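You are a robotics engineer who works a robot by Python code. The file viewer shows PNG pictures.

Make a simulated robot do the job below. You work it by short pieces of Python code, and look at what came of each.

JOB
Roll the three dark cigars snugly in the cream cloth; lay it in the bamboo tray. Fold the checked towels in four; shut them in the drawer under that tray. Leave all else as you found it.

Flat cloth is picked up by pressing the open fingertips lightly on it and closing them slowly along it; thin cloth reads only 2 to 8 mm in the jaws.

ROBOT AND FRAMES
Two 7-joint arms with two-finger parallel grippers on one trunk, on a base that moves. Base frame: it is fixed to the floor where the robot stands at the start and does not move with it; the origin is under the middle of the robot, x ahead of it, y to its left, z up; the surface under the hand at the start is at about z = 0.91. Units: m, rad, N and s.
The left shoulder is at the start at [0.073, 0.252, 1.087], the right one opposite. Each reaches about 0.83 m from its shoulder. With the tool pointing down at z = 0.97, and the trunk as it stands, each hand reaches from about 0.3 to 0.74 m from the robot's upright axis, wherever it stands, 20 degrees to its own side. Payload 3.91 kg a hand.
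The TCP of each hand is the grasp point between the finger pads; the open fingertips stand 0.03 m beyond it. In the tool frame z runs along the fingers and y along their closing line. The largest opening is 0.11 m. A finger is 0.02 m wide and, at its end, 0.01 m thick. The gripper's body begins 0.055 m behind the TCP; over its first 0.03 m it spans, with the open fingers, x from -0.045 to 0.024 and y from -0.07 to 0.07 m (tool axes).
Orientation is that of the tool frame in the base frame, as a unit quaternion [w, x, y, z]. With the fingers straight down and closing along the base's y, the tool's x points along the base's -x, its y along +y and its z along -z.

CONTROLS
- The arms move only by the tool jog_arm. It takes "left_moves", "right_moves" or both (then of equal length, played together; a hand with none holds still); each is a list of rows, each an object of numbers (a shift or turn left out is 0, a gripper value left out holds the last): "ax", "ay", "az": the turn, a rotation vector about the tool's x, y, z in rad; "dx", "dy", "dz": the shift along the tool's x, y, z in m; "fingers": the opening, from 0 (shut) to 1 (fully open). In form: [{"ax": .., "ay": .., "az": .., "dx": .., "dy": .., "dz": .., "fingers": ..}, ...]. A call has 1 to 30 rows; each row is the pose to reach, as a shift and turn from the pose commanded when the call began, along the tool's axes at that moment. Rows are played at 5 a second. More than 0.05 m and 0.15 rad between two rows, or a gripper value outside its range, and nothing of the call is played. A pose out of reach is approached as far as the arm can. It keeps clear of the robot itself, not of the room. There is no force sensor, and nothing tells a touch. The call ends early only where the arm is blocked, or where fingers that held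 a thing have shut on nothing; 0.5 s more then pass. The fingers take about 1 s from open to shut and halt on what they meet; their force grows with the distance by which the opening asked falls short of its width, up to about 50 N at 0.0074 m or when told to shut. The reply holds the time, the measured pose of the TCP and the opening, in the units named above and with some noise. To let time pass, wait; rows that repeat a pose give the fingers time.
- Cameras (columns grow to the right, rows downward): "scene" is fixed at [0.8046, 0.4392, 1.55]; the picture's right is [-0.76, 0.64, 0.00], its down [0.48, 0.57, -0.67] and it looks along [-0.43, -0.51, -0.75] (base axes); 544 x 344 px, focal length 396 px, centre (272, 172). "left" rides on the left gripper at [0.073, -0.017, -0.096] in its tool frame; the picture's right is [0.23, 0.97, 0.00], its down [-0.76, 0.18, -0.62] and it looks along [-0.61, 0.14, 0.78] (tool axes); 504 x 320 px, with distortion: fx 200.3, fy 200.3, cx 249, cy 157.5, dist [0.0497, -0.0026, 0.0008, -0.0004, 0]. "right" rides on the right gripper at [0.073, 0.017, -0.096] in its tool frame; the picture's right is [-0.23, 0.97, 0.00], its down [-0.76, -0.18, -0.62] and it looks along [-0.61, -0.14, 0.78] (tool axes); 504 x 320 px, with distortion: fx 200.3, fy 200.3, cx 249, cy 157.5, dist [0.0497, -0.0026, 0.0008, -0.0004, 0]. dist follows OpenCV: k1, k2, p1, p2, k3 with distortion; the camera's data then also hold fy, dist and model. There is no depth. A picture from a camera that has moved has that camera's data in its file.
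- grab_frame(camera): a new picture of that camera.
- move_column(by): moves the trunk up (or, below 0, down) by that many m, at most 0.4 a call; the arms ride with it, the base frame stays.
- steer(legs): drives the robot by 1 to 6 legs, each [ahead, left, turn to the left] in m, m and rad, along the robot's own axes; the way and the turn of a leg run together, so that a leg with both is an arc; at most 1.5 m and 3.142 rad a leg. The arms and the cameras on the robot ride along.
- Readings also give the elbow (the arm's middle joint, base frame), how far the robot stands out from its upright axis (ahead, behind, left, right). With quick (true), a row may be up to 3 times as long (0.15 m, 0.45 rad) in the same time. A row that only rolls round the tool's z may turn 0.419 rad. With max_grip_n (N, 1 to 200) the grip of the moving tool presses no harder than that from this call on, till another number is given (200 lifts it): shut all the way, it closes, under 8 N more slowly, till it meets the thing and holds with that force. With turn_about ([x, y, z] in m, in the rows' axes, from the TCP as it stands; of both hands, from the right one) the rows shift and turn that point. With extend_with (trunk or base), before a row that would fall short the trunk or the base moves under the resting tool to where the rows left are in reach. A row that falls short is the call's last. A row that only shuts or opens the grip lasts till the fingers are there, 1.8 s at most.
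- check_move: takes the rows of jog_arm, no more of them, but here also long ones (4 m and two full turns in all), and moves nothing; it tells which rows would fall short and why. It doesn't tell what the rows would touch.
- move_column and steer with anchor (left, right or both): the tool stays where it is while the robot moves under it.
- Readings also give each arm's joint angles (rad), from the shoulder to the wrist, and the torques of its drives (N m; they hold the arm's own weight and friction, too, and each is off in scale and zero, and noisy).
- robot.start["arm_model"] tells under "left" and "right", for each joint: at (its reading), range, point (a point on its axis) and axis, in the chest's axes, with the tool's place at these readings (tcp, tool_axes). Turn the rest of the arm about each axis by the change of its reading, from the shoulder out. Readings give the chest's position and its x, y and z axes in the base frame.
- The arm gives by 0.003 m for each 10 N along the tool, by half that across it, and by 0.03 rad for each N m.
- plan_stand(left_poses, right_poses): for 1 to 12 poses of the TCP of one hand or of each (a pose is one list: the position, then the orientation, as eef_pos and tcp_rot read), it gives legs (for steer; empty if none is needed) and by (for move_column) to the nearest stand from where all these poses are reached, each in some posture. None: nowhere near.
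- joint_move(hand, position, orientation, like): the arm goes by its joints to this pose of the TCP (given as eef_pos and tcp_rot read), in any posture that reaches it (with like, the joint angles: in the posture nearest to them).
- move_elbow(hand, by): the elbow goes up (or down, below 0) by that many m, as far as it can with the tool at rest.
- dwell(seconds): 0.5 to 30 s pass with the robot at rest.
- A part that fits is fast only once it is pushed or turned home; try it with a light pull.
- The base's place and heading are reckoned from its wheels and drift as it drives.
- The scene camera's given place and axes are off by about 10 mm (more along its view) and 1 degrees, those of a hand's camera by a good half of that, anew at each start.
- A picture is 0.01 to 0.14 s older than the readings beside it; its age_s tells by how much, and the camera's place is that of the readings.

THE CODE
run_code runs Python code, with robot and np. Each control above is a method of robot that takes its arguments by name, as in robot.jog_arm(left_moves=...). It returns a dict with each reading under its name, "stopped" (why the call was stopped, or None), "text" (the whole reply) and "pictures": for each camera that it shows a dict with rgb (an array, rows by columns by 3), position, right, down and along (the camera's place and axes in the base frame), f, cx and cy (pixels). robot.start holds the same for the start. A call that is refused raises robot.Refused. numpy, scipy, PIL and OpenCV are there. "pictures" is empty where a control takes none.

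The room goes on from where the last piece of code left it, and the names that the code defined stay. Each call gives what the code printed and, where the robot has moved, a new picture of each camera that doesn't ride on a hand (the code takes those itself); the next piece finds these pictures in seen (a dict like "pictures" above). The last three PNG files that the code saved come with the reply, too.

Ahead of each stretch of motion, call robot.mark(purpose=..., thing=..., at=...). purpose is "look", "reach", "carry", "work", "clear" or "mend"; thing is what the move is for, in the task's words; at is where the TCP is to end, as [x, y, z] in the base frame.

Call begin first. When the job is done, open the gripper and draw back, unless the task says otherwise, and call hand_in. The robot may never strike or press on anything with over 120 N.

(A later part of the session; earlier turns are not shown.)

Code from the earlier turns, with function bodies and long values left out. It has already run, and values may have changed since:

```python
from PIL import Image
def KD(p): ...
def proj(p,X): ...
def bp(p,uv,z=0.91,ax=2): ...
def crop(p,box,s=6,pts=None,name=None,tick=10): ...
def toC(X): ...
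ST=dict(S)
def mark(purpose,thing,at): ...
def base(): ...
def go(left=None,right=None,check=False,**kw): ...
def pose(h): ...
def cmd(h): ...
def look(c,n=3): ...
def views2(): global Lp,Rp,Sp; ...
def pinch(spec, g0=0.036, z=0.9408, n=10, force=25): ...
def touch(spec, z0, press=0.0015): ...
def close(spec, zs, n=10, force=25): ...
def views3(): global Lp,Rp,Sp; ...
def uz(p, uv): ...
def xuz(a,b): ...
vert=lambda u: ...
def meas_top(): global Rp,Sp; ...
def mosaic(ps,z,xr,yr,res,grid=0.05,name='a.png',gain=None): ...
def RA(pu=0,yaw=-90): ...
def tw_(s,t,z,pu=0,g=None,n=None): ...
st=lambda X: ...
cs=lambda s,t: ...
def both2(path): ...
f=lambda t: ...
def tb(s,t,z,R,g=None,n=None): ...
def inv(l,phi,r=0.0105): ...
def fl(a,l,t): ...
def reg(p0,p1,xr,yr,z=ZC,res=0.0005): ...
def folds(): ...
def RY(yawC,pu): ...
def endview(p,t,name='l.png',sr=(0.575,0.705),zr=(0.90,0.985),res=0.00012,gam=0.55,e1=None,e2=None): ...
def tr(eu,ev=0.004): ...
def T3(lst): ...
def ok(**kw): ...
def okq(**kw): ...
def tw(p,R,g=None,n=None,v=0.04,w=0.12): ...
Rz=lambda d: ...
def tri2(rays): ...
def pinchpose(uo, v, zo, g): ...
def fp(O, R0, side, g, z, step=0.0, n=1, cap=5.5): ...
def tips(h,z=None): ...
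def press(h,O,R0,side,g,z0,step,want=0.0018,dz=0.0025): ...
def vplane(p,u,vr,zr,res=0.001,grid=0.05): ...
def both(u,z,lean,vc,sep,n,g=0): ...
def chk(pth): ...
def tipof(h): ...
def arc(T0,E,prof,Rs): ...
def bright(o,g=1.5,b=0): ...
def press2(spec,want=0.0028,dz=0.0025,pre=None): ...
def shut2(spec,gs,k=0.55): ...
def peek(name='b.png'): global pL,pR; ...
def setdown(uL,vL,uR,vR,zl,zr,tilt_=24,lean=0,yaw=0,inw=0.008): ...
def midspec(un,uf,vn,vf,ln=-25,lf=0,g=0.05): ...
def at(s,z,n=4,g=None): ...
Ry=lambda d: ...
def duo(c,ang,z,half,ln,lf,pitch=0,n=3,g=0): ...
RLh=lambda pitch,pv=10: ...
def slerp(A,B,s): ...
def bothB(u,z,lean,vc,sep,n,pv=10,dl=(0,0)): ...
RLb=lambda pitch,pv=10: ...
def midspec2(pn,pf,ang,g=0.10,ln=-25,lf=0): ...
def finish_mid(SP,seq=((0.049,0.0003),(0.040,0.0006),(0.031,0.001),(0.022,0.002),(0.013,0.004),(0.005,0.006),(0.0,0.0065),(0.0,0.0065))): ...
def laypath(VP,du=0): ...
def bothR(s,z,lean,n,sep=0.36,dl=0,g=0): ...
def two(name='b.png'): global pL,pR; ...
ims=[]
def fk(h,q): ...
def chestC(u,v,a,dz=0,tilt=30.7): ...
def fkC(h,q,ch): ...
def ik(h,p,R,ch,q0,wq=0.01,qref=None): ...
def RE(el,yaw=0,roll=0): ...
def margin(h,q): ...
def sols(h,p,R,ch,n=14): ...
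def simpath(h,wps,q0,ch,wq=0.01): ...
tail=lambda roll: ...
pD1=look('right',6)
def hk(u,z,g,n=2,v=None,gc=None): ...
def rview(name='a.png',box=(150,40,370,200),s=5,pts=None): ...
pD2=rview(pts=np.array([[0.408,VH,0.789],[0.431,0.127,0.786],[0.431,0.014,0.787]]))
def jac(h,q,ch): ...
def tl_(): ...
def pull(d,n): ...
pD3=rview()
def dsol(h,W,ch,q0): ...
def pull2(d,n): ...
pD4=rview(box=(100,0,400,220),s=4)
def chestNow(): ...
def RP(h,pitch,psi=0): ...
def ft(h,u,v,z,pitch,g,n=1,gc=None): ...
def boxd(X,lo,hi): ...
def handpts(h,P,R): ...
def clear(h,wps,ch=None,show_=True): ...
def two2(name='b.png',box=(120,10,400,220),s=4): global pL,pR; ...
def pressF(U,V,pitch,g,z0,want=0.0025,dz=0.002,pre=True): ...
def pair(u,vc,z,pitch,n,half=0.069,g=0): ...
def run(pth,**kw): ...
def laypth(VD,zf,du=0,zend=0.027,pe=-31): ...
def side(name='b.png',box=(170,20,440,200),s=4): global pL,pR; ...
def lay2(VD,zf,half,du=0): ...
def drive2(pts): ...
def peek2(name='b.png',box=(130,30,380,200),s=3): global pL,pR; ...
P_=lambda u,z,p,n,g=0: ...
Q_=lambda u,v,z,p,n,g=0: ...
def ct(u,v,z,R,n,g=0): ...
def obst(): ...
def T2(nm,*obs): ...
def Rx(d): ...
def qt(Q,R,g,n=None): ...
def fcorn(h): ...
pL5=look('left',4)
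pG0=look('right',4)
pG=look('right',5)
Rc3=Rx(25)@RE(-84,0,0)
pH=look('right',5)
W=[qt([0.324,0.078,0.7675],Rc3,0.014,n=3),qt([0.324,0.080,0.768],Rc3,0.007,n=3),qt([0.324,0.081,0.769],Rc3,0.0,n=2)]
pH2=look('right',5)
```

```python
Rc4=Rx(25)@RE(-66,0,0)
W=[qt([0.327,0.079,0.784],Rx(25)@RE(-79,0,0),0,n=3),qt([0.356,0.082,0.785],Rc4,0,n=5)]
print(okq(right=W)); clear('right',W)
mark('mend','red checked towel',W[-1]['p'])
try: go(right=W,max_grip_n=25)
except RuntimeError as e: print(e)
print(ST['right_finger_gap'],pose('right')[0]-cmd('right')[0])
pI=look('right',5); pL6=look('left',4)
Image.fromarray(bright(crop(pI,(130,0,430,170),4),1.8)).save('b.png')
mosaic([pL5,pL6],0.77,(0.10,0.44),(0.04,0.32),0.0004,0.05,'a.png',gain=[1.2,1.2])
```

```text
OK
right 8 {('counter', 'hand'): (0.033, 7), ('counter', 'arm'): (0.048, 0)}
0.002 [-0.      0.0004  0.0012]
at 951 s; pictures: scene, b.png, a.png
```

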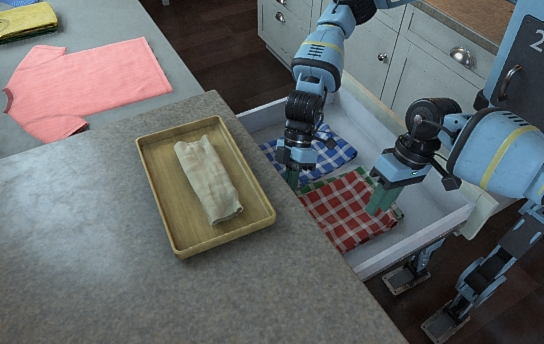

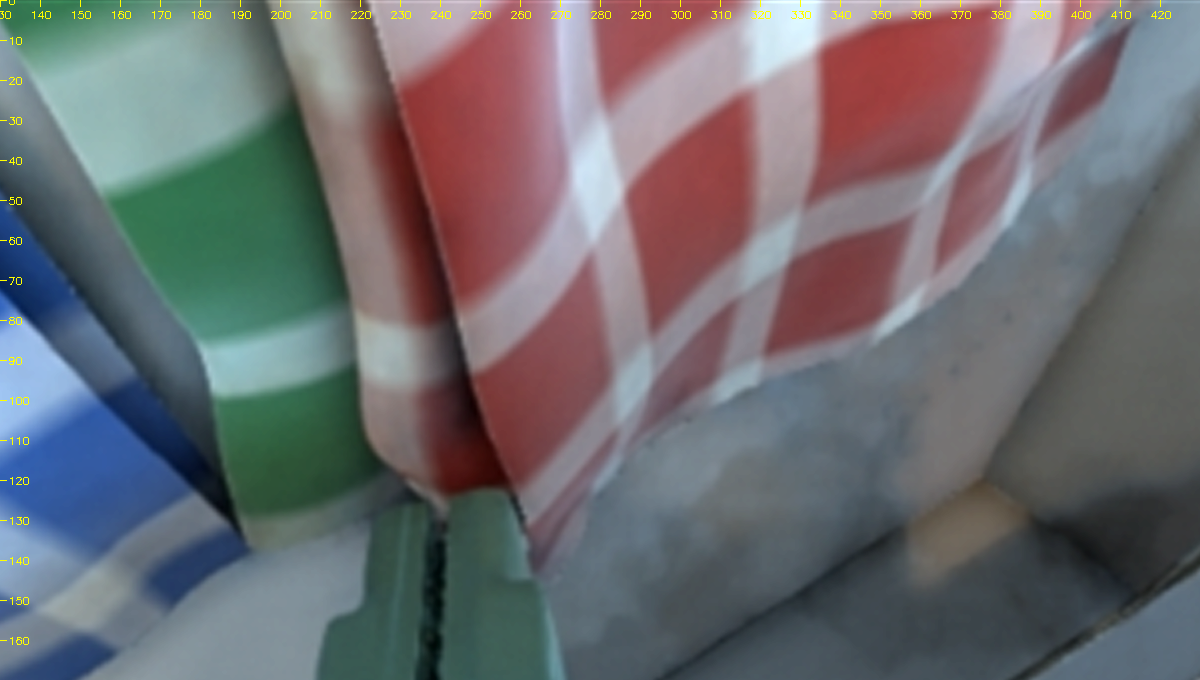

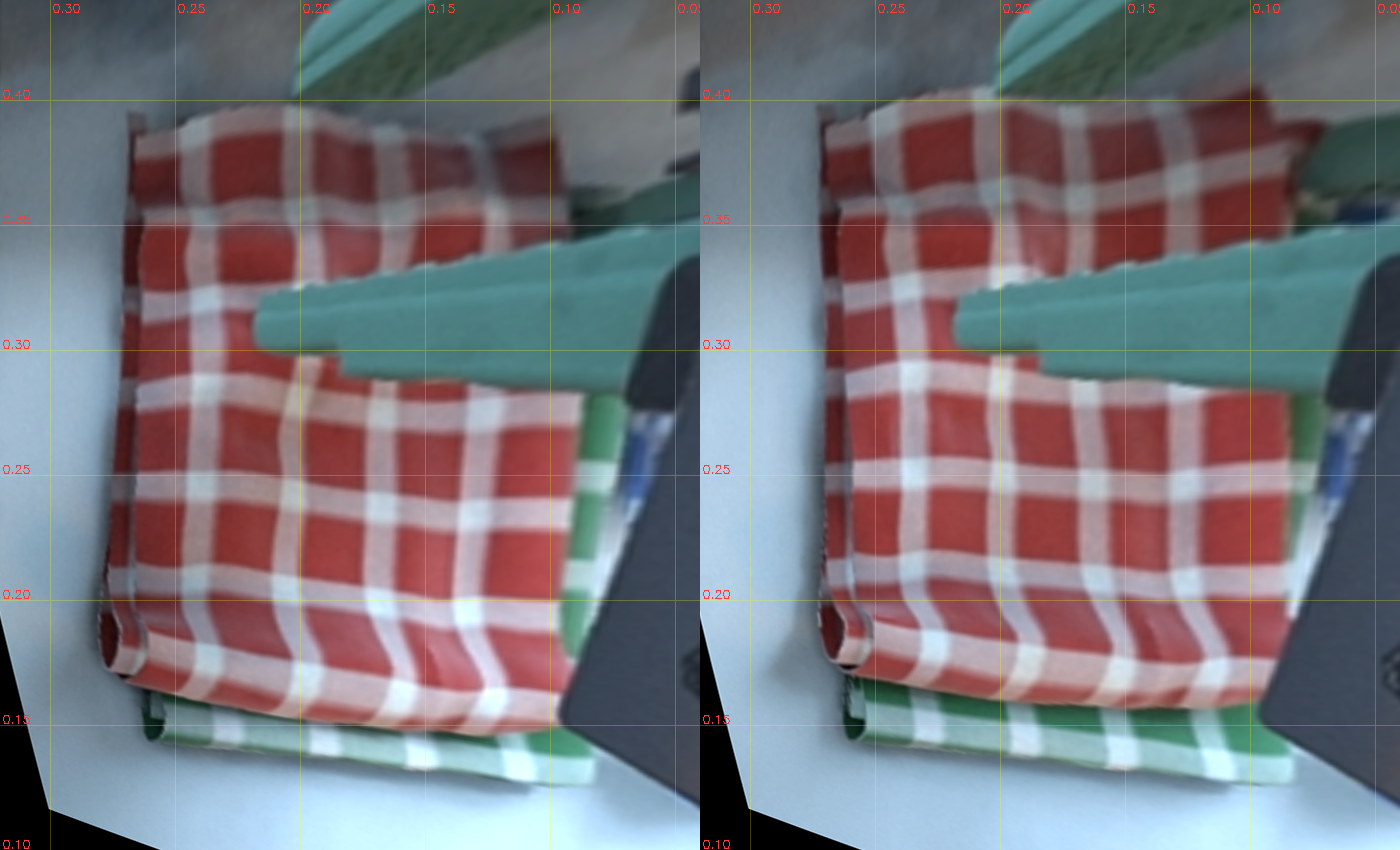

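```python
Rc5=Rx(22)@RE(-56,0,0)
W=[qt([0.356,0.082,0.779],Rc4,0,n=1),qt([0.356,0.073,0.777],Rc4,0.014,n=3),qt([0.357,0.060,0.787],Rc4,0.018,n=2),qt([0.374,0.066,0.803],Rc5,0.028,n=3)]
print(okq(right=W)); clear('right',W)
mark('mend','red checked towel',W[-1]['p'])
go(right=W[:3]); pJ0=look('right',4)
go(right=W[3:])
pJ=look('right',5); pL7=look('left',4)
Image.fromarray(np.concatenate([bright(crop(pJ0,(170,20,440,170),5),1.8),bright(crop(pJ,(170,20,440,170),5),1.8)],0)).save('b.png')
mosaic([pL6,pL7],0.77,(0.10,0.44),(0.04,0.32),0.0004,0.05,'a.png',gain=[1.2,1.2])
```

```text
OK
right 9 {('counter', 'hand'): (0.032, 5)}
at 953 s; pictures: scene, b.png, a.png
```

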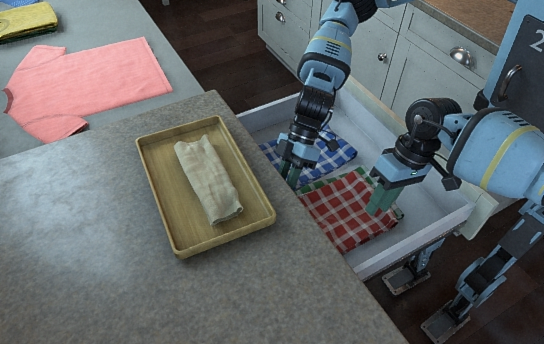

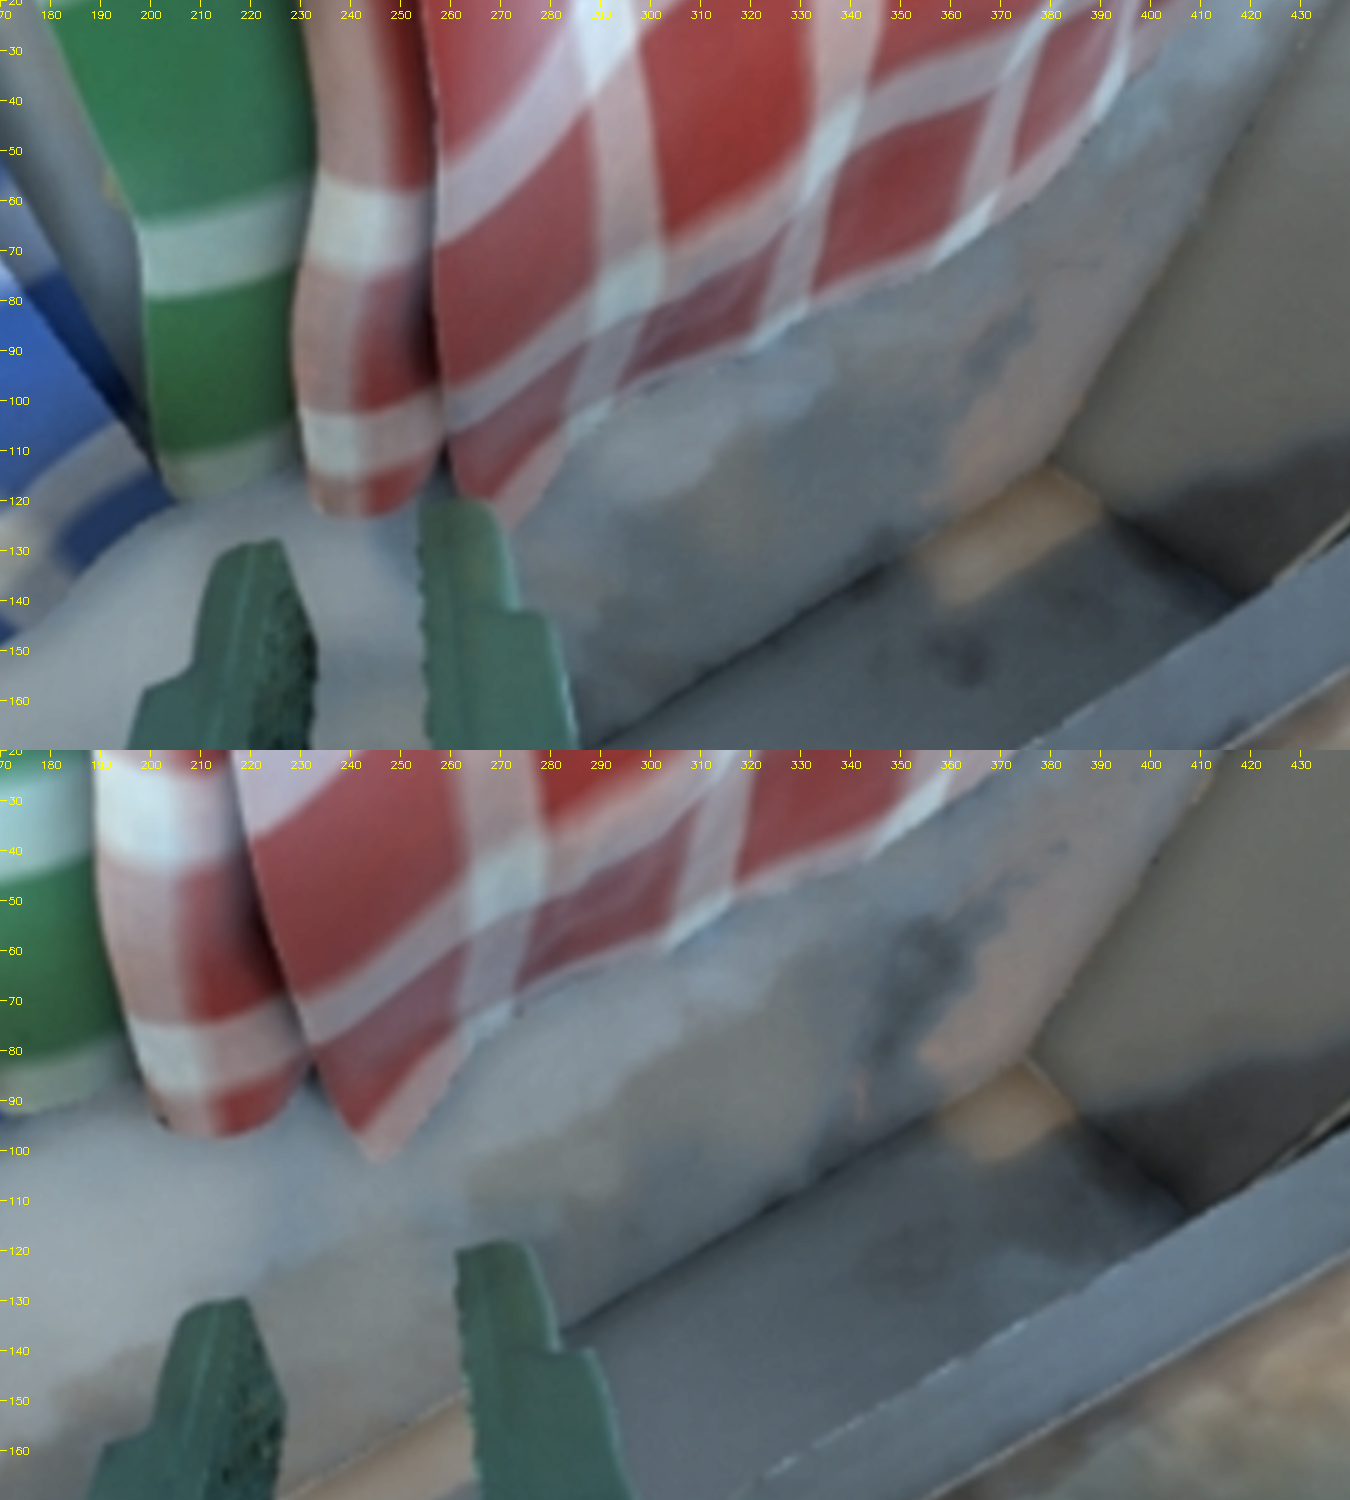

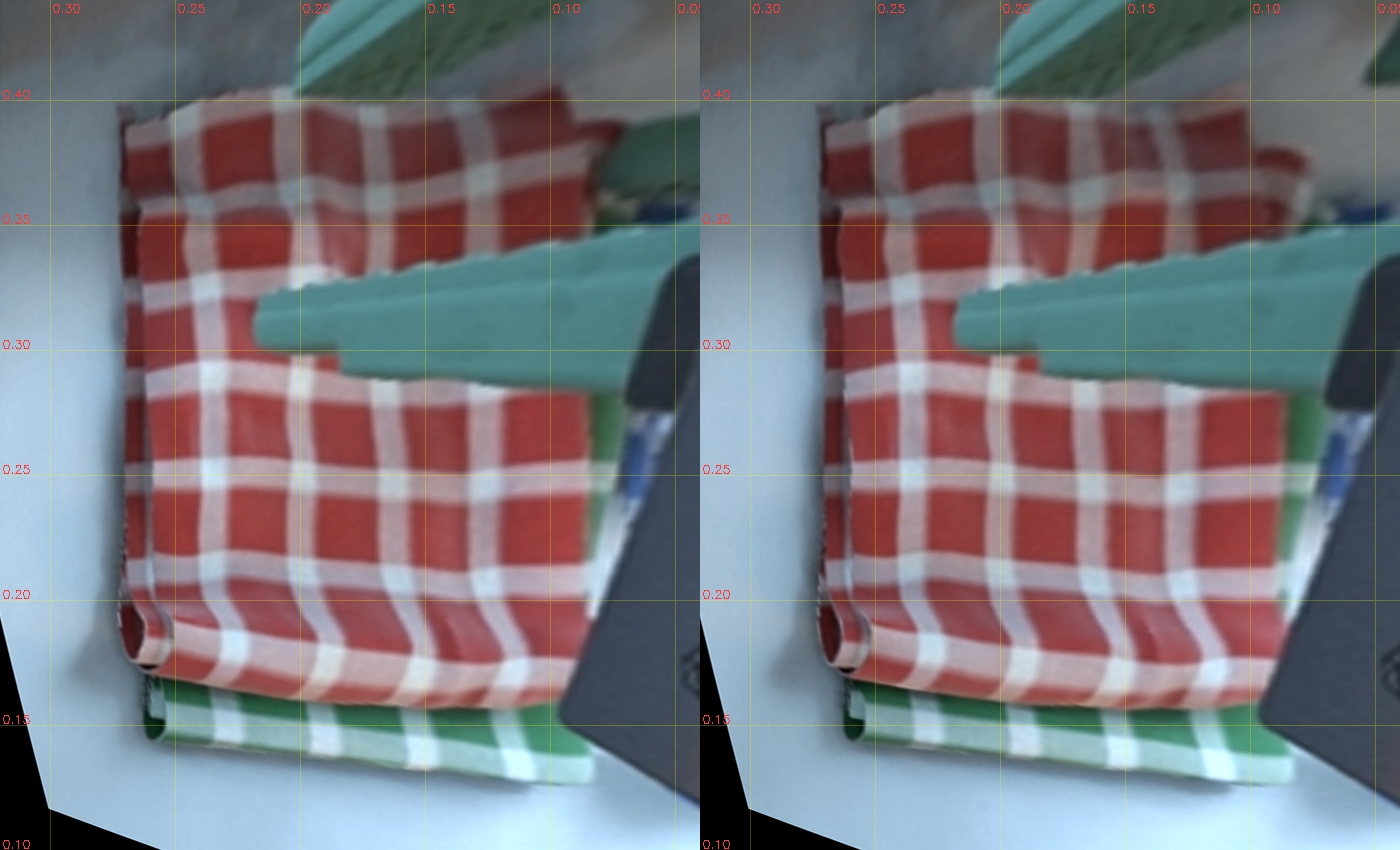

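```python
Image.fromarray(np.concatenate([bright(crop(pJ0,(220,50,320,140),7),2.0),bright(crop(pJ,(190,25,290,115),7),2.0)],1)).save('b.png')
T2('bottom corner',(pJ0,(233,121.5)),(pJ,(201.5,94.5)))
T2('bottom sq',(pJ0,(236,108.5)),(pJ,(204,81.5)))
T2('top s1 near',(pJ0,(258.5,99.5)),(pJ,(228,70.5)))
T2('top s1 far',(pJ0,(259,107)),(pJ,(231.5,79.5)))
T2('top corner',(pJ0,(270.5,127)),(pJ,(246,102.5)))
T2('top end l1',(pJ0,(287,105)),(pJ,(268,74)))
T2('top s1 l1',(pJ0,(295.5,78)),(pJ,(271,47.5)))
T2('top corner L',(pL7,proj(pL7,[[0.404,0.102,0.77]])[0]),(pJ,(246,102.5)))
```

```text
bottom corner [0.3652 0.0674 0.7794] [0.0004, 0.0004]
bottom sq [0.3577 0.0735 0.7775] [0.0, 0.0]
top s1 near [0.3568 0.0902 0.7815] [0.0004, 0.0004]
top s1 far [0.3687 0.0907 0.7783] [0.0, 0.0]
top corner [0.3867 0.0927 0.7881] [0.0003, 0.0003]
top end l1 [0.4064 0.1259 0.7631] [0.0005, 0.0005]
top s1 l1 [0.3573 0.121  0.7828] [0.0001, 0.0001]
top corner L [0.4088 0.0974 0.7697] [0.004, 0.004]
at 953 s; pictures: b.png
```

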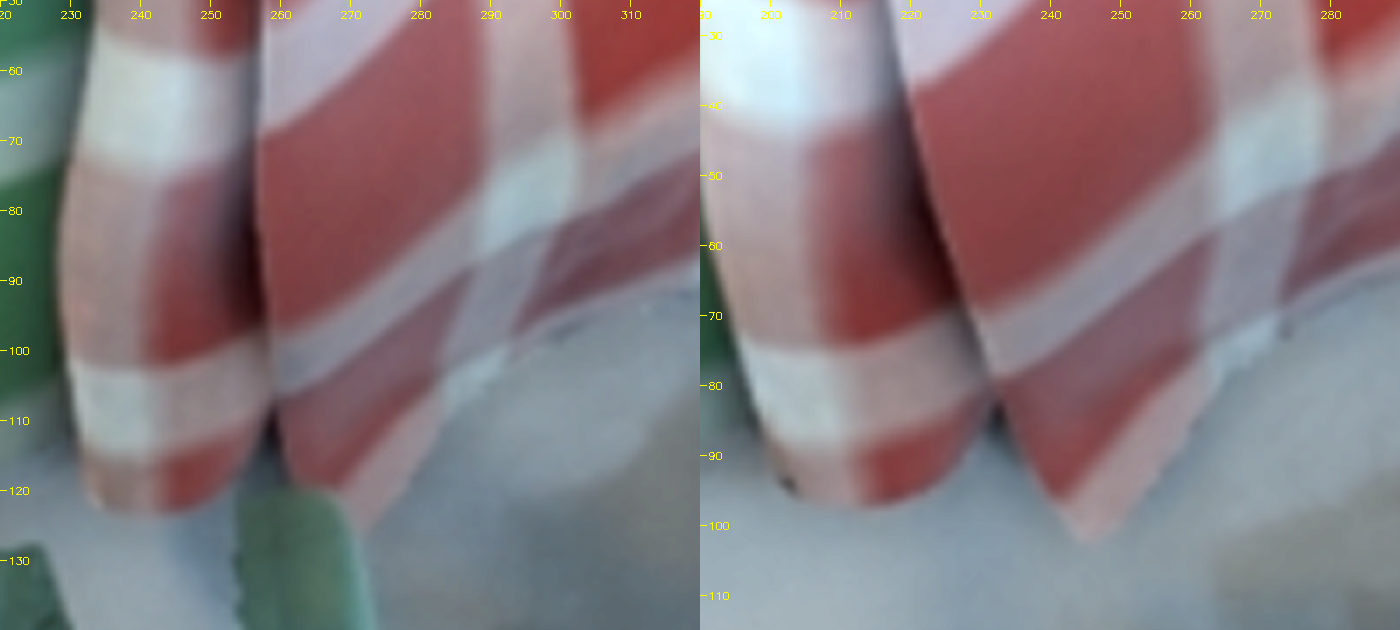

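```python
print([np.round(bp(pJ,np.array([[246,102.5],[238,91]]),z),4) for z in (0.765,0.77,0.775)])
Rc5=Rx(20)@RE(-57,0,0)
W=[qt([0.384,0.083,0.783],Rc5,0.028,n=2),qt([0.385,0.088,0.7665],Rc5,0.028,n=3)]
print(okq(right=W)); clear('right',W)
P_=W[-1]['p']; print('lowest hand pt',handpts('right',P_,Rc5)[:,2].min())
mark('mend','red checked towel',W[-1]['p'])
go(right=W)
pK=look('right',5)
print(pose('right')[0]-cmd('right')[0]); print(np.round(fcorn('right'),4))
Image.fromarray(bright(crop(pK,(180,60,310,180),8),2.0)).save('b.png')
```

```text
[array([[0.4229, 0.0978, 0.765 ],
       [0.4012, 0.0945, 0.765 ]]), array([[0.4152, 0.0967, 0.77  ],
       [0.3945, 0.0936, 0.77  ]]), array([[0.4075, 0.0956, 0.775 ],
       [0.3877, 0.0926, 0.775 ]])]
OK
right 5 {('counter', 'hand'): (0.02, 3)}
lowest hand pt 0.8071696322603589
[ 0.0002 -0.0001  0.001 ]
[[0.3853 0.088  0.7675]
 [0.402  0.0842 0.7778]
 [0.3852 0.0786 0.7641]
 [0.402  0.0748 0.7743]
 [0.3853 0.1141 0.7771]
 [0.4021 0.1103 0.7873]
 [0.3853 0.1235 0.7805]
 [0.4021 0.1197 0.7908]]
at 955 s; pictures: scene, b.png
```

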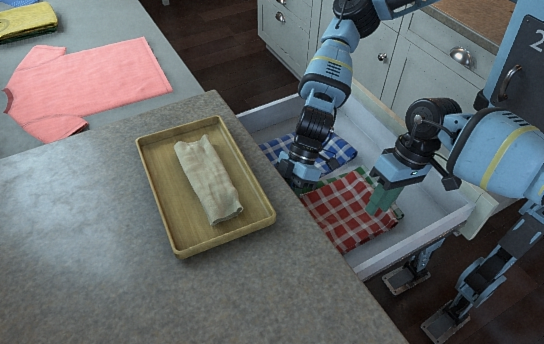

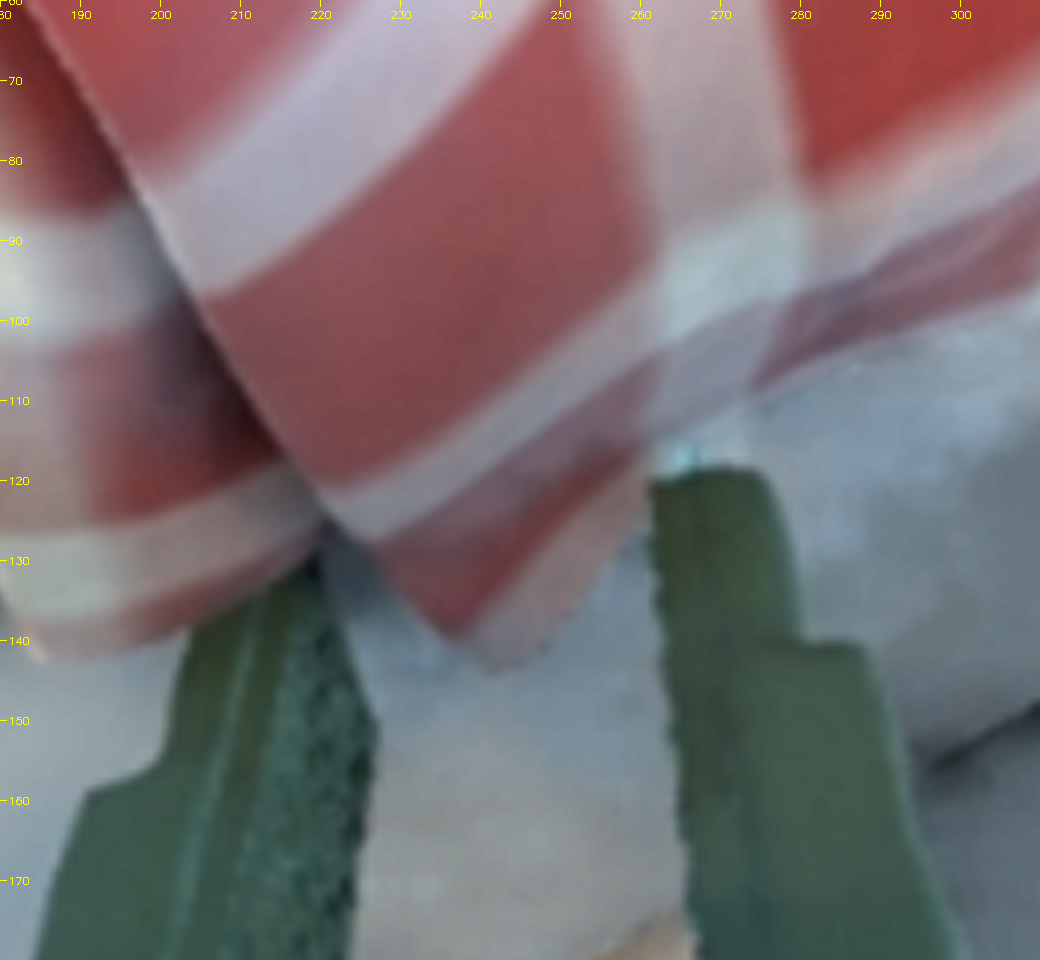

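```python
T2('top corner',(pJ,(246,102.5)),(pK,(242,144)))
T2('top end stripe near',(pJ,(242,97)),(pK,(237,139.5)))
T2('top s1 far',(pJ,(231.5,79.5)),(pK,(226.5,127.5)))
T2('top s1 l1',(pJ,(271,47.5)),(pK,(271,93.5)))
T2('bottom corner',(pJ,(201.5,94.5)),(pK,(184.5,141.5)))
T2('bottom s near in',(pJ,(212,74.5)),(pK,(191.5,125.5)))
```

```text
top corner [0.4091 0.096  0.7741] [0.0002, 0.0002]
top end stripe near [0.4006 0.0945 0.7729] [0.0002, 0.0002]
top s1 far [0.3745 0.0923 0.7744] [0.0011, 0.0011]
top s1 l1 [0.3669 0.1255 0.7748] [0.0003, 0.0003]
bottom corner [0.3738 0.0665 0.7705] [0.0008, 0.0008]
bottom s near in [0.3538 0.0794 0.7781] [0.0015, 0.0015]
at 955 s; pictures: none, as the robot has not moved
```

```python
W=[qt([0.388,0.094,0.764],Rc5,0.024,n=2),qt([0.388,0.098,0.764],Rc5,0.015,n=2),qt([0.388,0.100,0.764],Rc5,0.007,n=2),qt([0.388,0.101,0.7645],Rc5,0.0,n=2)]
clear('right',W)
mark('mend','red checked towel',W[-1]['p'])
try: go(right=W,max_grip_n=25)
except RuntimeError as e: print(e)
print(ST['right_finger_gap'],pose('right')[0]-cmd('right')[0])
pK2=look('right',5)
Image.fromarray(bright(crop(pK2,(160,60,310,180),7),2.0)).save('b.png')
```

```text
right 8 {('counter', 'hand'): (0.017, 1), ('counter', 'arm'): (0.057, 7)}
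0.002 [-0.0001  0.0006  0.002 ]
at 957 s; pictures: scene, b.png
```

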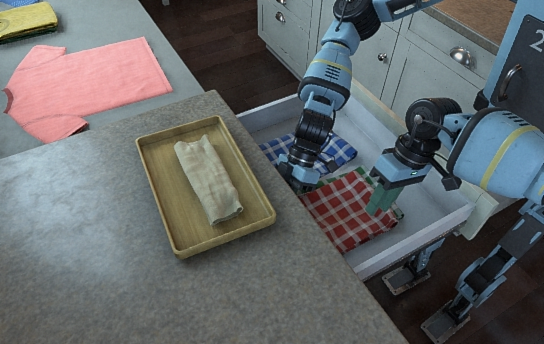

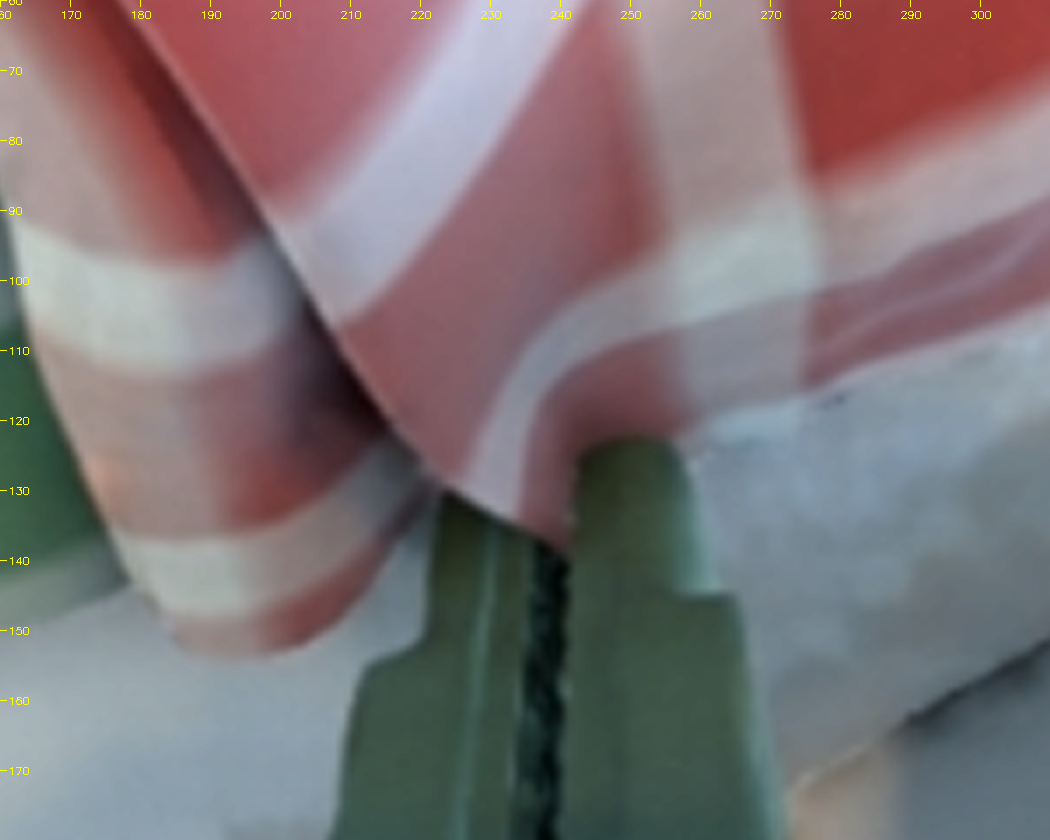

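```python
Rc6=Rx(25)@RE(-60,0,0)
W=[qt([0.380,0.098,0.790],Rc5,0,n=3),qt([0.366,0.080,0.806],Rc6,0,n=3),qt([0.364,0.070,0.785],Rc6,0,n=3)]
print(okq(right=W)); clear('right',W)
mark('mend','red checked towel',W[-1]['p'])
try: go(right=W,max_grip_n=25)
except RuntimeError as e: print(e)
print(ST['right_finger_gap'],pose('right')[0]-cmd('right')[0])
pI=look('right',5); pL8=look('left',4)
Image.fromarray(bright(crop(pI,(130,0,430,170),4),1.8)).save('b.png')
mosaic([pL7,pL8],0.77,(0.10,0.44),(0.04,0.32),0.0004,0.05,'a.png',gain=[1.2,1.2])
```

```text
OK
right 9 {('counter', 'hand'): (0.019, 0), ('counter', 'arm'): (0.059, 0)}
0.0023 [-0.0001 -0.0009  0.0006]
at 959 s; pictures: scene, b.png, a.png
```

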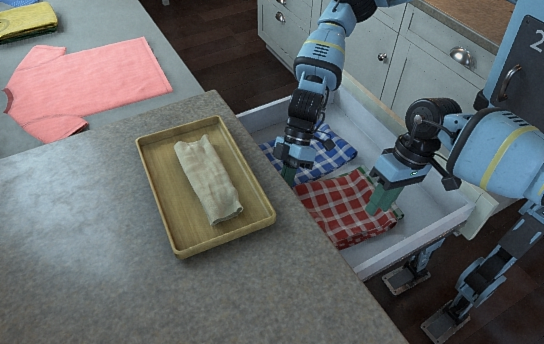

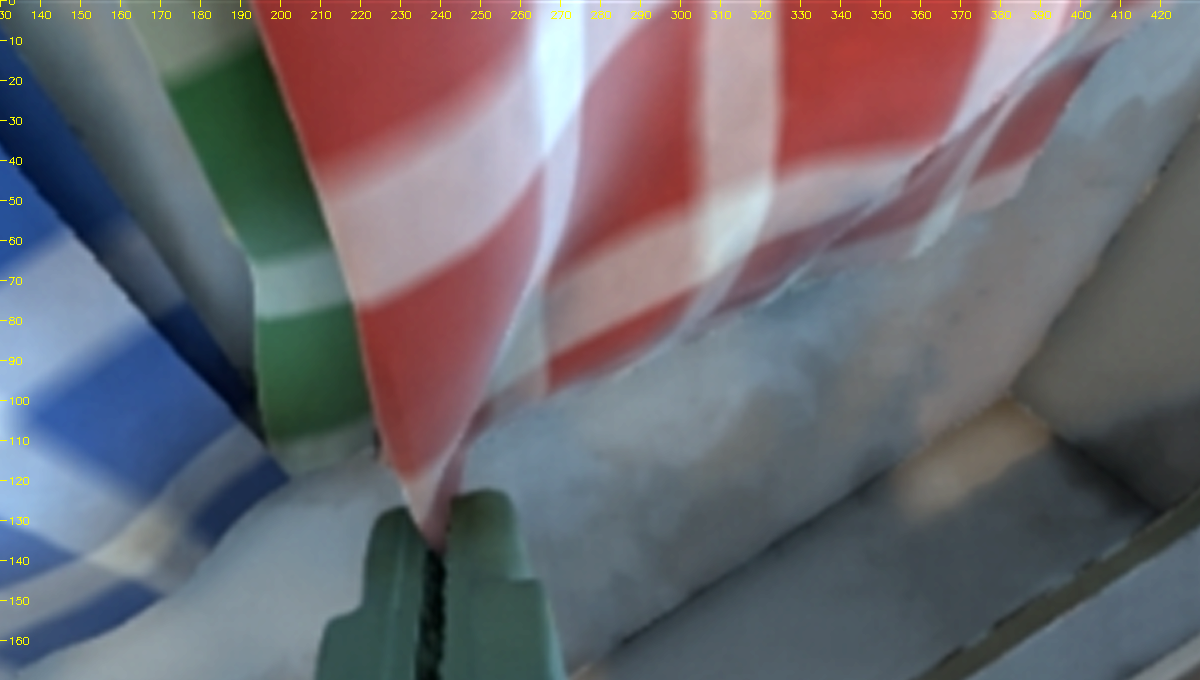

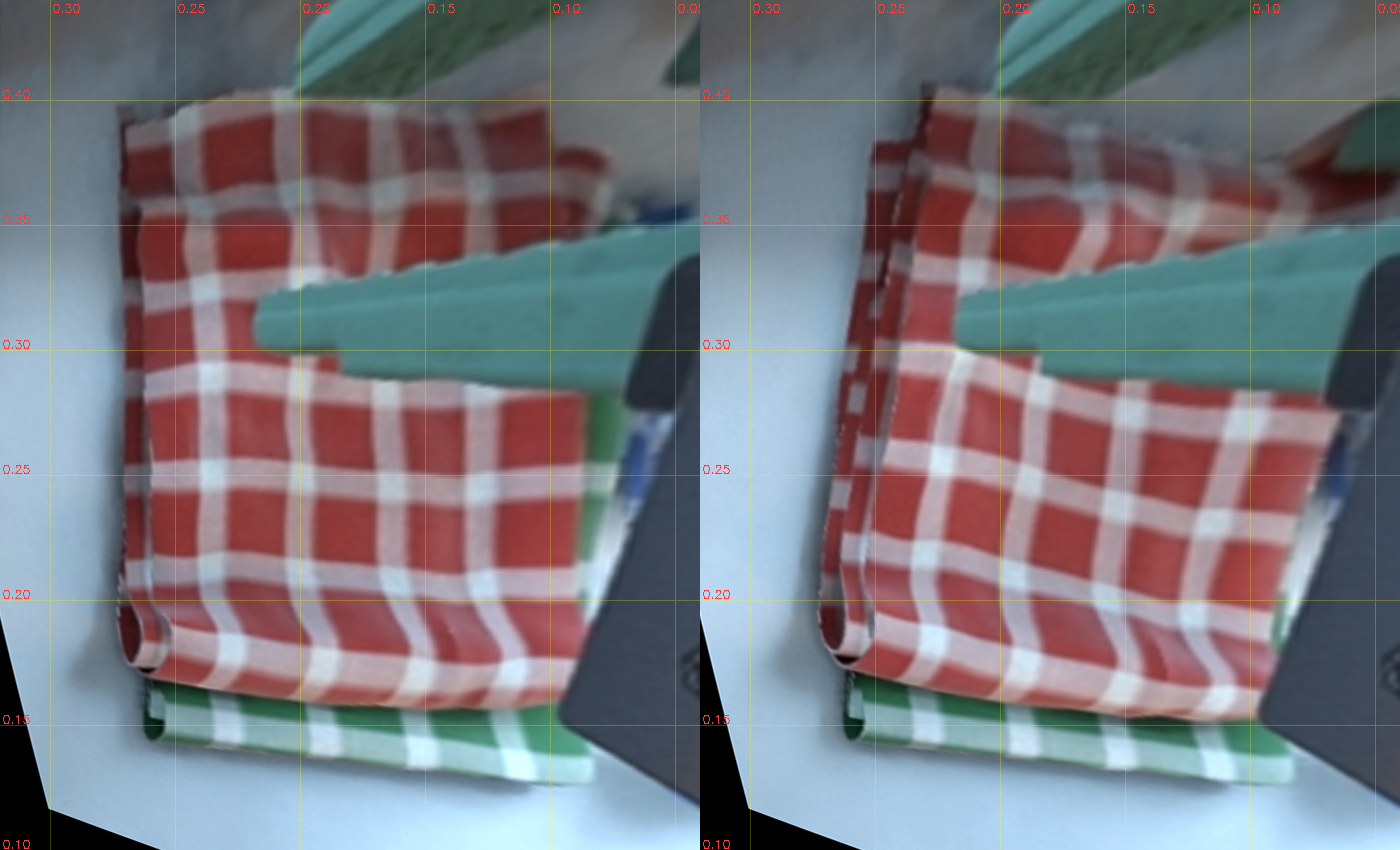

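```python
W=[qt([0.364,0.071,0.781],Rc6,0,n=1),qt([0.364,0.062,0.779],Rc6,0.020,n=3),qt([0.361,0.045,0.790],Rc6,0.026,n=2),qt([0.32,0.035,0.835],Rx(15)@RE(-66,0,0),0.02,n=3),tw([0.24,0.07,0.915],RE(-70,0,0),0.012,n=4)]
print(okq(right=W)); clear('right',W)
mark('clear','red checked towel',W[-1]['p'])
go(right=W)
pM=look('right',5); pL9=look('left',4); pS=look('scene',3)
mosaic([pL9,pM,pS],0.772,(0.06,0.46),(-0.16,0.32),0.0008,0.05,'a.png',gain=[1.2,1.6,1.2])
Image.fromarray(np.concatenate([bright(crop(pL9,(0,0,504,220),2),1.2),bright(crop(pM,(0,0,504,220),2),1.5)],0)).save('b.png')
```

```text
OK
right 13 {('counter', 'hand'): (0.036, 3)}
at 963 s; pictures: scene, a.png, b.png
```

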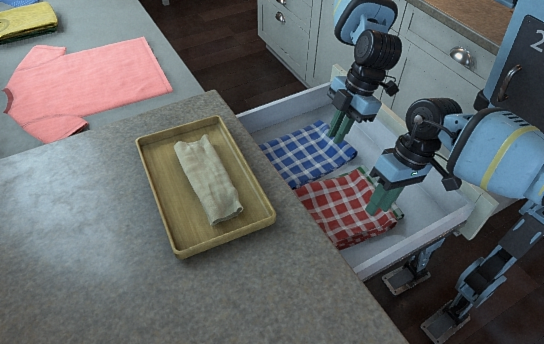

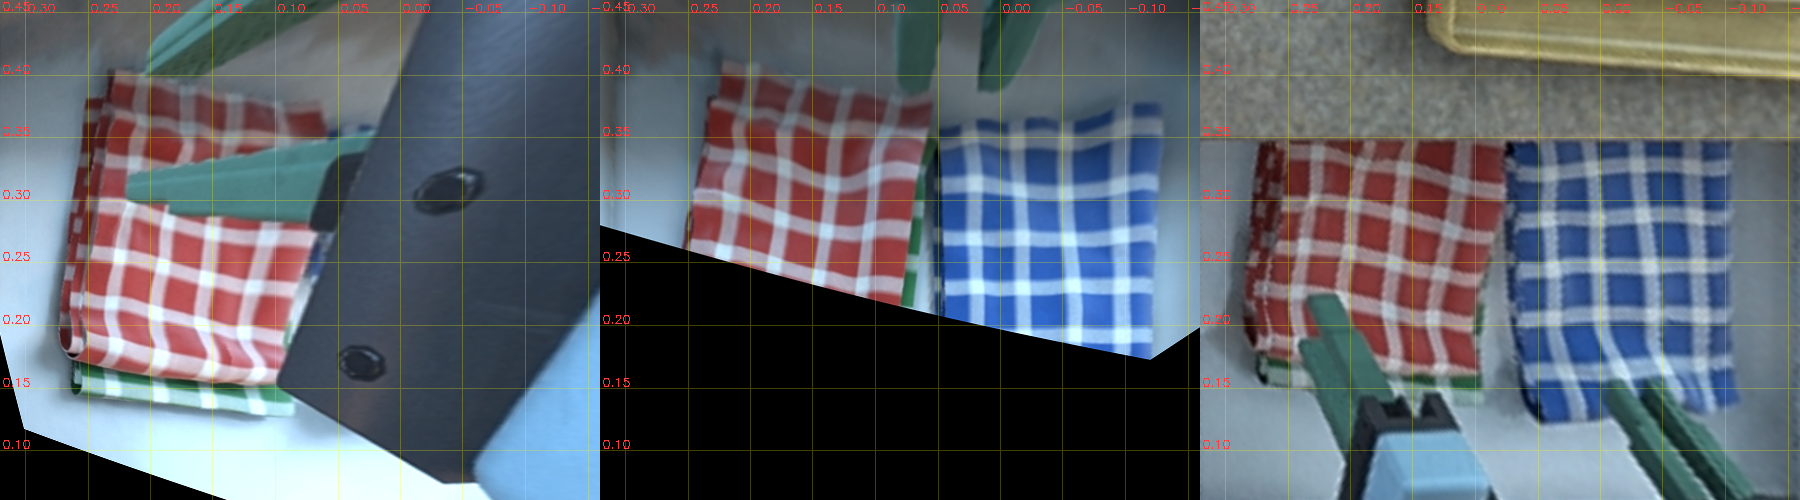

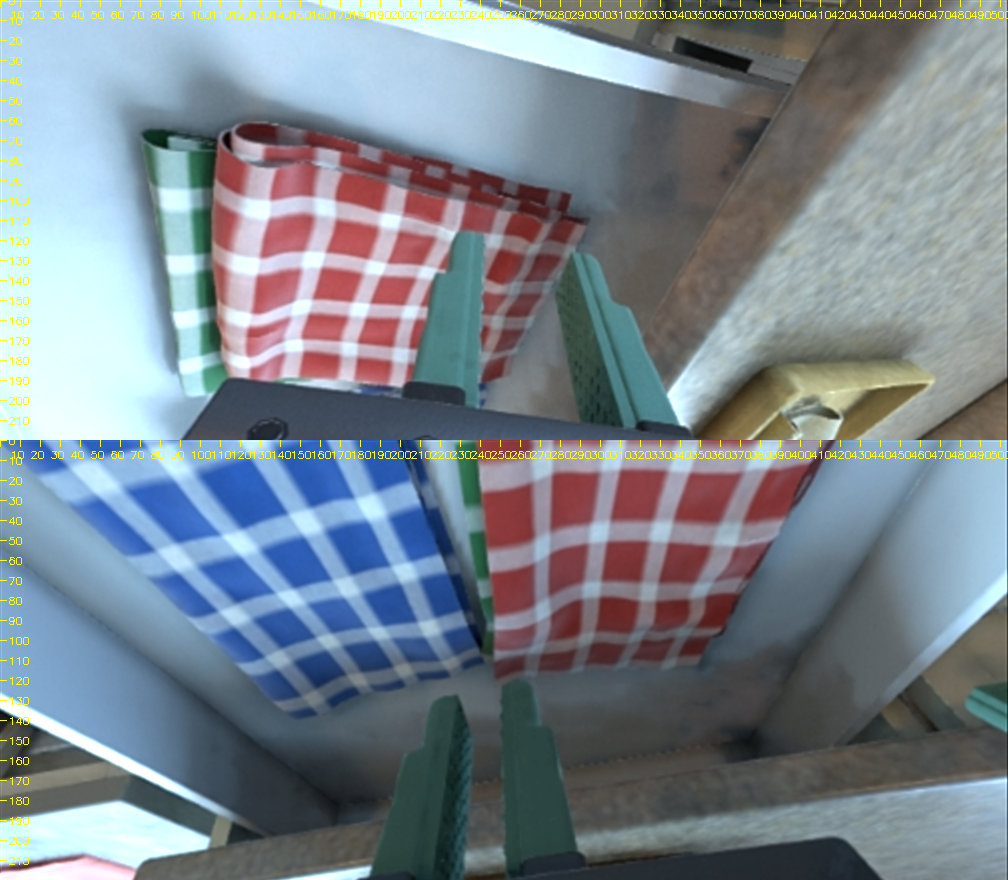

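```python
print(ST['trunk travel left (down, up)'],ST['stands out'],np.round(base(),3),ST['right_joint angles'],np.round(toC(ST['right_elbow']),3))
print(obst())
ims=[bright(crop(p,(0,0,504,320),1.5),1.3) for p in (pD1,pD2,pD3,pD4) if p['rgb'].shape[1]==504]
print([np.round(p['position'],3) for p in (pD1,pD2,pD3,pD4)])
while len(ims)<4: ims.append(np.zeros_like(ims[0]))
Image.fromarray(np.concatenate([np.concatenate(ims[:2],1),np.concatenate(ims[2:],1)],0)).save('a.png')
import itertools
def pushpath(v,yaw,el0,z=0.835,el1=-33):
    R0=RE(el0,yaw,0); R1=RE((el0+el1)/2,yaw/2,0); R2=RE(el1,0,0)
    return [tw([0.03,v,0.925],R0,0),tw([-0.028,v,0.90],R0,0),tw([-0.025,v,z],R0,0),tw([0.15,v-0.003,z],R1,0),tw([0.32,v-0.006,z],R2,0),tw([0.425,v-0.008,z],R2,0)]
for v,yaw,el0 in itertools.product((0.0,-0.06,-0.12),(0,25),(-70,-55)):
    print(v,yaw,el0,okq(right=pushpath(v,yaw,el0))[:170])
```

```text
[-0.5, 0.014] [0.49, 0.28, 0.32, 0.58] [-0.189  0.316 -0.01 ] [1.408, 0.993, -1.571, 2.147, -2.225, 1.307, -1.908] [ 0.018 -0.2    1.177]
{'front': ([0.0, -0.215, 0.72], [0.022, 0.385, 0.873]), 'sideL': ([0.0, 0.323, 0.74], [0.42, 0.34, 0.835]), 'sideR': ([0.0, -0.19, 0.74], [0.42, -0.168, 0.84]), 'counter': ([0.405, -0.23, 0.872], [1.05, 2, 0.912]), 'tray': ([0.455, -0.115, 0.9], [0.67, 0.215, 0.936])}
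Traceback (most recent call last):
  File "code402", line 3, in <module>
    ims=[bright(crop(p,(0,0,504,320),1.5),1.3) for p in (pD1,pD2,pD3,pD4) if p['rgb'].shape[1]==504]
                ~~~~^^^^^^^^^^^^^^^^^^^^^
  File "code3", line 14, in crop
    o=cv2.warpAffine(im,M,((x1-x0)*s,(y1-y0)*s),flags=cv2.INTER_CUBIC)
cv2.error: OpenCV(4.12.0) :-1: error: (-5:Bad argument) in function 'warpAffine'
> Overload resolution failed:
>  - Can't parse 'dsize'. Sequence item with index 0 has a wrong type
>  - Can't parse 'dsize'. Sequence item with index 0 has a wrong type
at 963 s; pictures: none, as the robot has not moved
```

```python
ims=[bright(crop(p,(0,0,504,320),2),1.3) for p in (pD1,pD2,pD3,pD4)]
print([np.round(p['position'],3) for p in (pD1,pD2,pD3,pD4)])
Image.fromarray(np.concatenate([np.concatenate(ims[:2],1),np.concatenate(ims[2:],1)],0)).save('a.png')
import itertools
def pushpath(v,yaw,el0,z=0.835,el1=-33):
    R0=RE(el0,yaw,0); R1=RE((el0+el1)/2,yaw/2,0); R2=RE(el1,0,0)
    return [tw([0.03,v,0.925],R0,0),tw([-0.028,v,0.90],R0,0),tw([-0.025,v,z],R0,0),tw([0.15,v-0.003,z],R1,0),tw([0.32,v-0.006,z],R2,0),tw([0.425,v-0.008,z],R2,0)]
for v,yaw,el0 in itertools.product((0.0,-0.06,-0.12),(0,25),(-70,-55)):
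    print(v,yaw,el0,okq(right=pushpath(v,yaw,el0))[:200])
```

```text
[array([0.24 , 0.162, 0.72 ]), array([0.297, 0.145, 0.735]), array([0.271, 0.146, 0.731]), array([-0.152,  0.149,  0.708])]
0.0 0 -70 right hand would fall short: row 4, 5, 6, 7, 8, 9, 10, 11, 12, 13, 14, 15, 16, 17, 18, 19, 20, 21, 22, 23 (row 4: joint 4 at its end (1 is at the shoulder); short by 0.034 m and 0.0 rad; another postu
0.0 0 -55 right hand would fall short: row 3, 4, 5, 6, 7, 8, 9, 10, 11, 12, 13, 14, 15, 16, 17, 18, 19, 20, 21, 22, 23 (row 3: joint 4 at its end (1 is at the shoulder); short by 0.018 m and 0.017 rad; another 
0.0 25 -70 right hand would fall short: row 4, 5, 6, 7, 8, 9, 10, 11, 12, 13, 19, 20, 21, 22, 23 (row 4: joint 4 at its end (1 is at the shoulder); short by 0.025 m and 0.052 rad; another posture of the arm reac
0.0 25 -55 right hand would fall short: row 3, 4, 5, 6, 7, 8, 9, 10, 11, 12, 13, 19, 20, 21, 22, 23 (row 3: joint 4 at its end (1 is at the shoulder); short by 0.008 m and 0.017 rad; another posture of the arm r
-0.06 0 -70 right hand would fall short: row 5, 6, 7, 8, 9, 10, 11, 12, 13, 14, 15, 16, 17, 18, 19, 20, 21, 22 (row 5: joint 4 at its end (1 is at the shoulder); short by 0.019 m and 0.0 rad; another posture of t
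-0.06 0 -55 right hand would fall short: row 4, 5, 6, 7, 8, 9, 10, 11, 12, 13, 14, 15, 16, 17, 18, 19, 20, 21, 22 (row 4: joint 4 at its end (1 is at the shoulder); short by 0.017 m and 0.017 rad; another posture
-0.06 25 -70 right hand would fall short: row 6, 7, 8, 9, 10, 14, 15, 16, 17, 18, 19, 20, 21, 22, 23, 24 (row 6: joint 4 at its end (1 is at the shoulder); short by 0.018 m and 0.035 rad; another posture of the ar
-0.06 25 -55 right hand would fall short: row 6, 7, 8, 9, 11, 12, 13, 14, 15, 16, 17, 18, 19, 20, 21, 22, 23, 24 (row 6: joint 4 at its end (1 is at the shoulder); short by 0.032 m and 0.07 rad; another posture of
-0.12 0 -70 right hand would fall short: row 8, 9, 10, 16, 17, 18, 19, 20, 21, 22, 23, 24, 25 (row 8: joint 4 at its end (1 is at the shoulder); short by 0.008 m and 0.0 rad; another posture of the arm reaches th
-0.12 0 -55 right hand would fall short: row 7, 8, 9, 10, 12, 13, 14, 15, 16, 17, 18, 19, 20, 21, 22, 23, 24, 25 (row 7: joint 4 at its end (1 is at the shoulder); short by 0.01 m and 0.017 rad; another posture o
-0.12 25 -70 right hand would fall short: row 17, 18, 19, 20, 21, 22, 23, 24, 25 (row 17: joint 3, 5 at its end (1 is at the shoulder); short by 0.006 m and 0.017 rad; another posture of the arm reaches the last p
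-0.12 25 -55 right hand would fall short: row 17, 18, 19, 20, 21, 22, 23, 24, 25, 26 (row 17: joint 3, 5 at its end (1 is at the shoulder); short by 0.044 m and 0.052 rad; another posture of the arm reaches the la
at 963 s; pictures: scene
```

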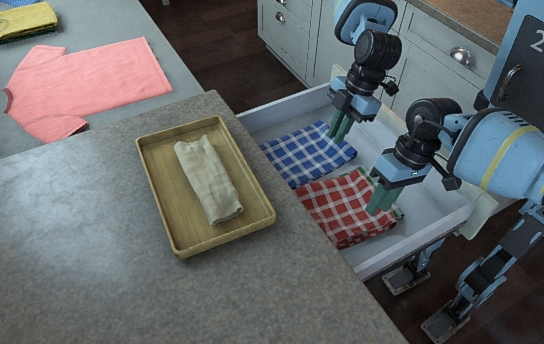

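```python
ims=[bright(crop(p,(0,0,504,320),1),1.3) for p in (pD1,pD2,pD3,pD4)]
Image.fromarray(np.concatenate([np.concatenate(ims[:2],1),np.concatenate(ims[2:],1)],0)).save('d.png')
print([(j['range'],j['at']) for j in robot.start['arm_model']['right']['joints']] if 'joints' in robot.start['arm_model']['right'] else robot.start['arm_model']['right'])
```

```text
{'at': [2.52095, 0.57997, -1.50151, 1.94779, -1.1404, 1.71199, -1.72299], 'range': [[-1.15192, 2.96706], [-0.40143, 2.56563], [-2.56563, 2.56563], [0.03491, 2.51327], [-2.86234, 2.86234], [-2.00713, 2.00713], [-3.00197, 3.00197]], 'point': [[0.02, -0.182, 0.0], [0.02, -0.252, 0.0], [0.0686, -0.3067, 0.0679], [0.1897, -0.4094, 0.241], [0.2125, -0.3193, 0.2851], [0.2259, -0.1151, 0.3269], [0.2542, -0.1152, 0.2798]], 'axis': [[0.0, -1.0, 0.0], [0.8135, 0.0, -0.5815], [0.4864, -0.548, 0.6805], [-0.8337, -0.058, 0.5492], [0.0641, 0.9776, 0.2005], [-0.8464, 0.1597, -0.5081], [0.5144, -0.0018, -0.8575]], 'slides': [False, False, False, False, False, False, False], 'tcp': [0.3236, -0.1154, 0.164], 'tool_axes': [[-0.8575, 0.0082, -0.5144], [0.0079, 1.0, 0.0027], [0.5144, -0.0018, -0.8575]]}
at 963 s; pictures: d.png
```

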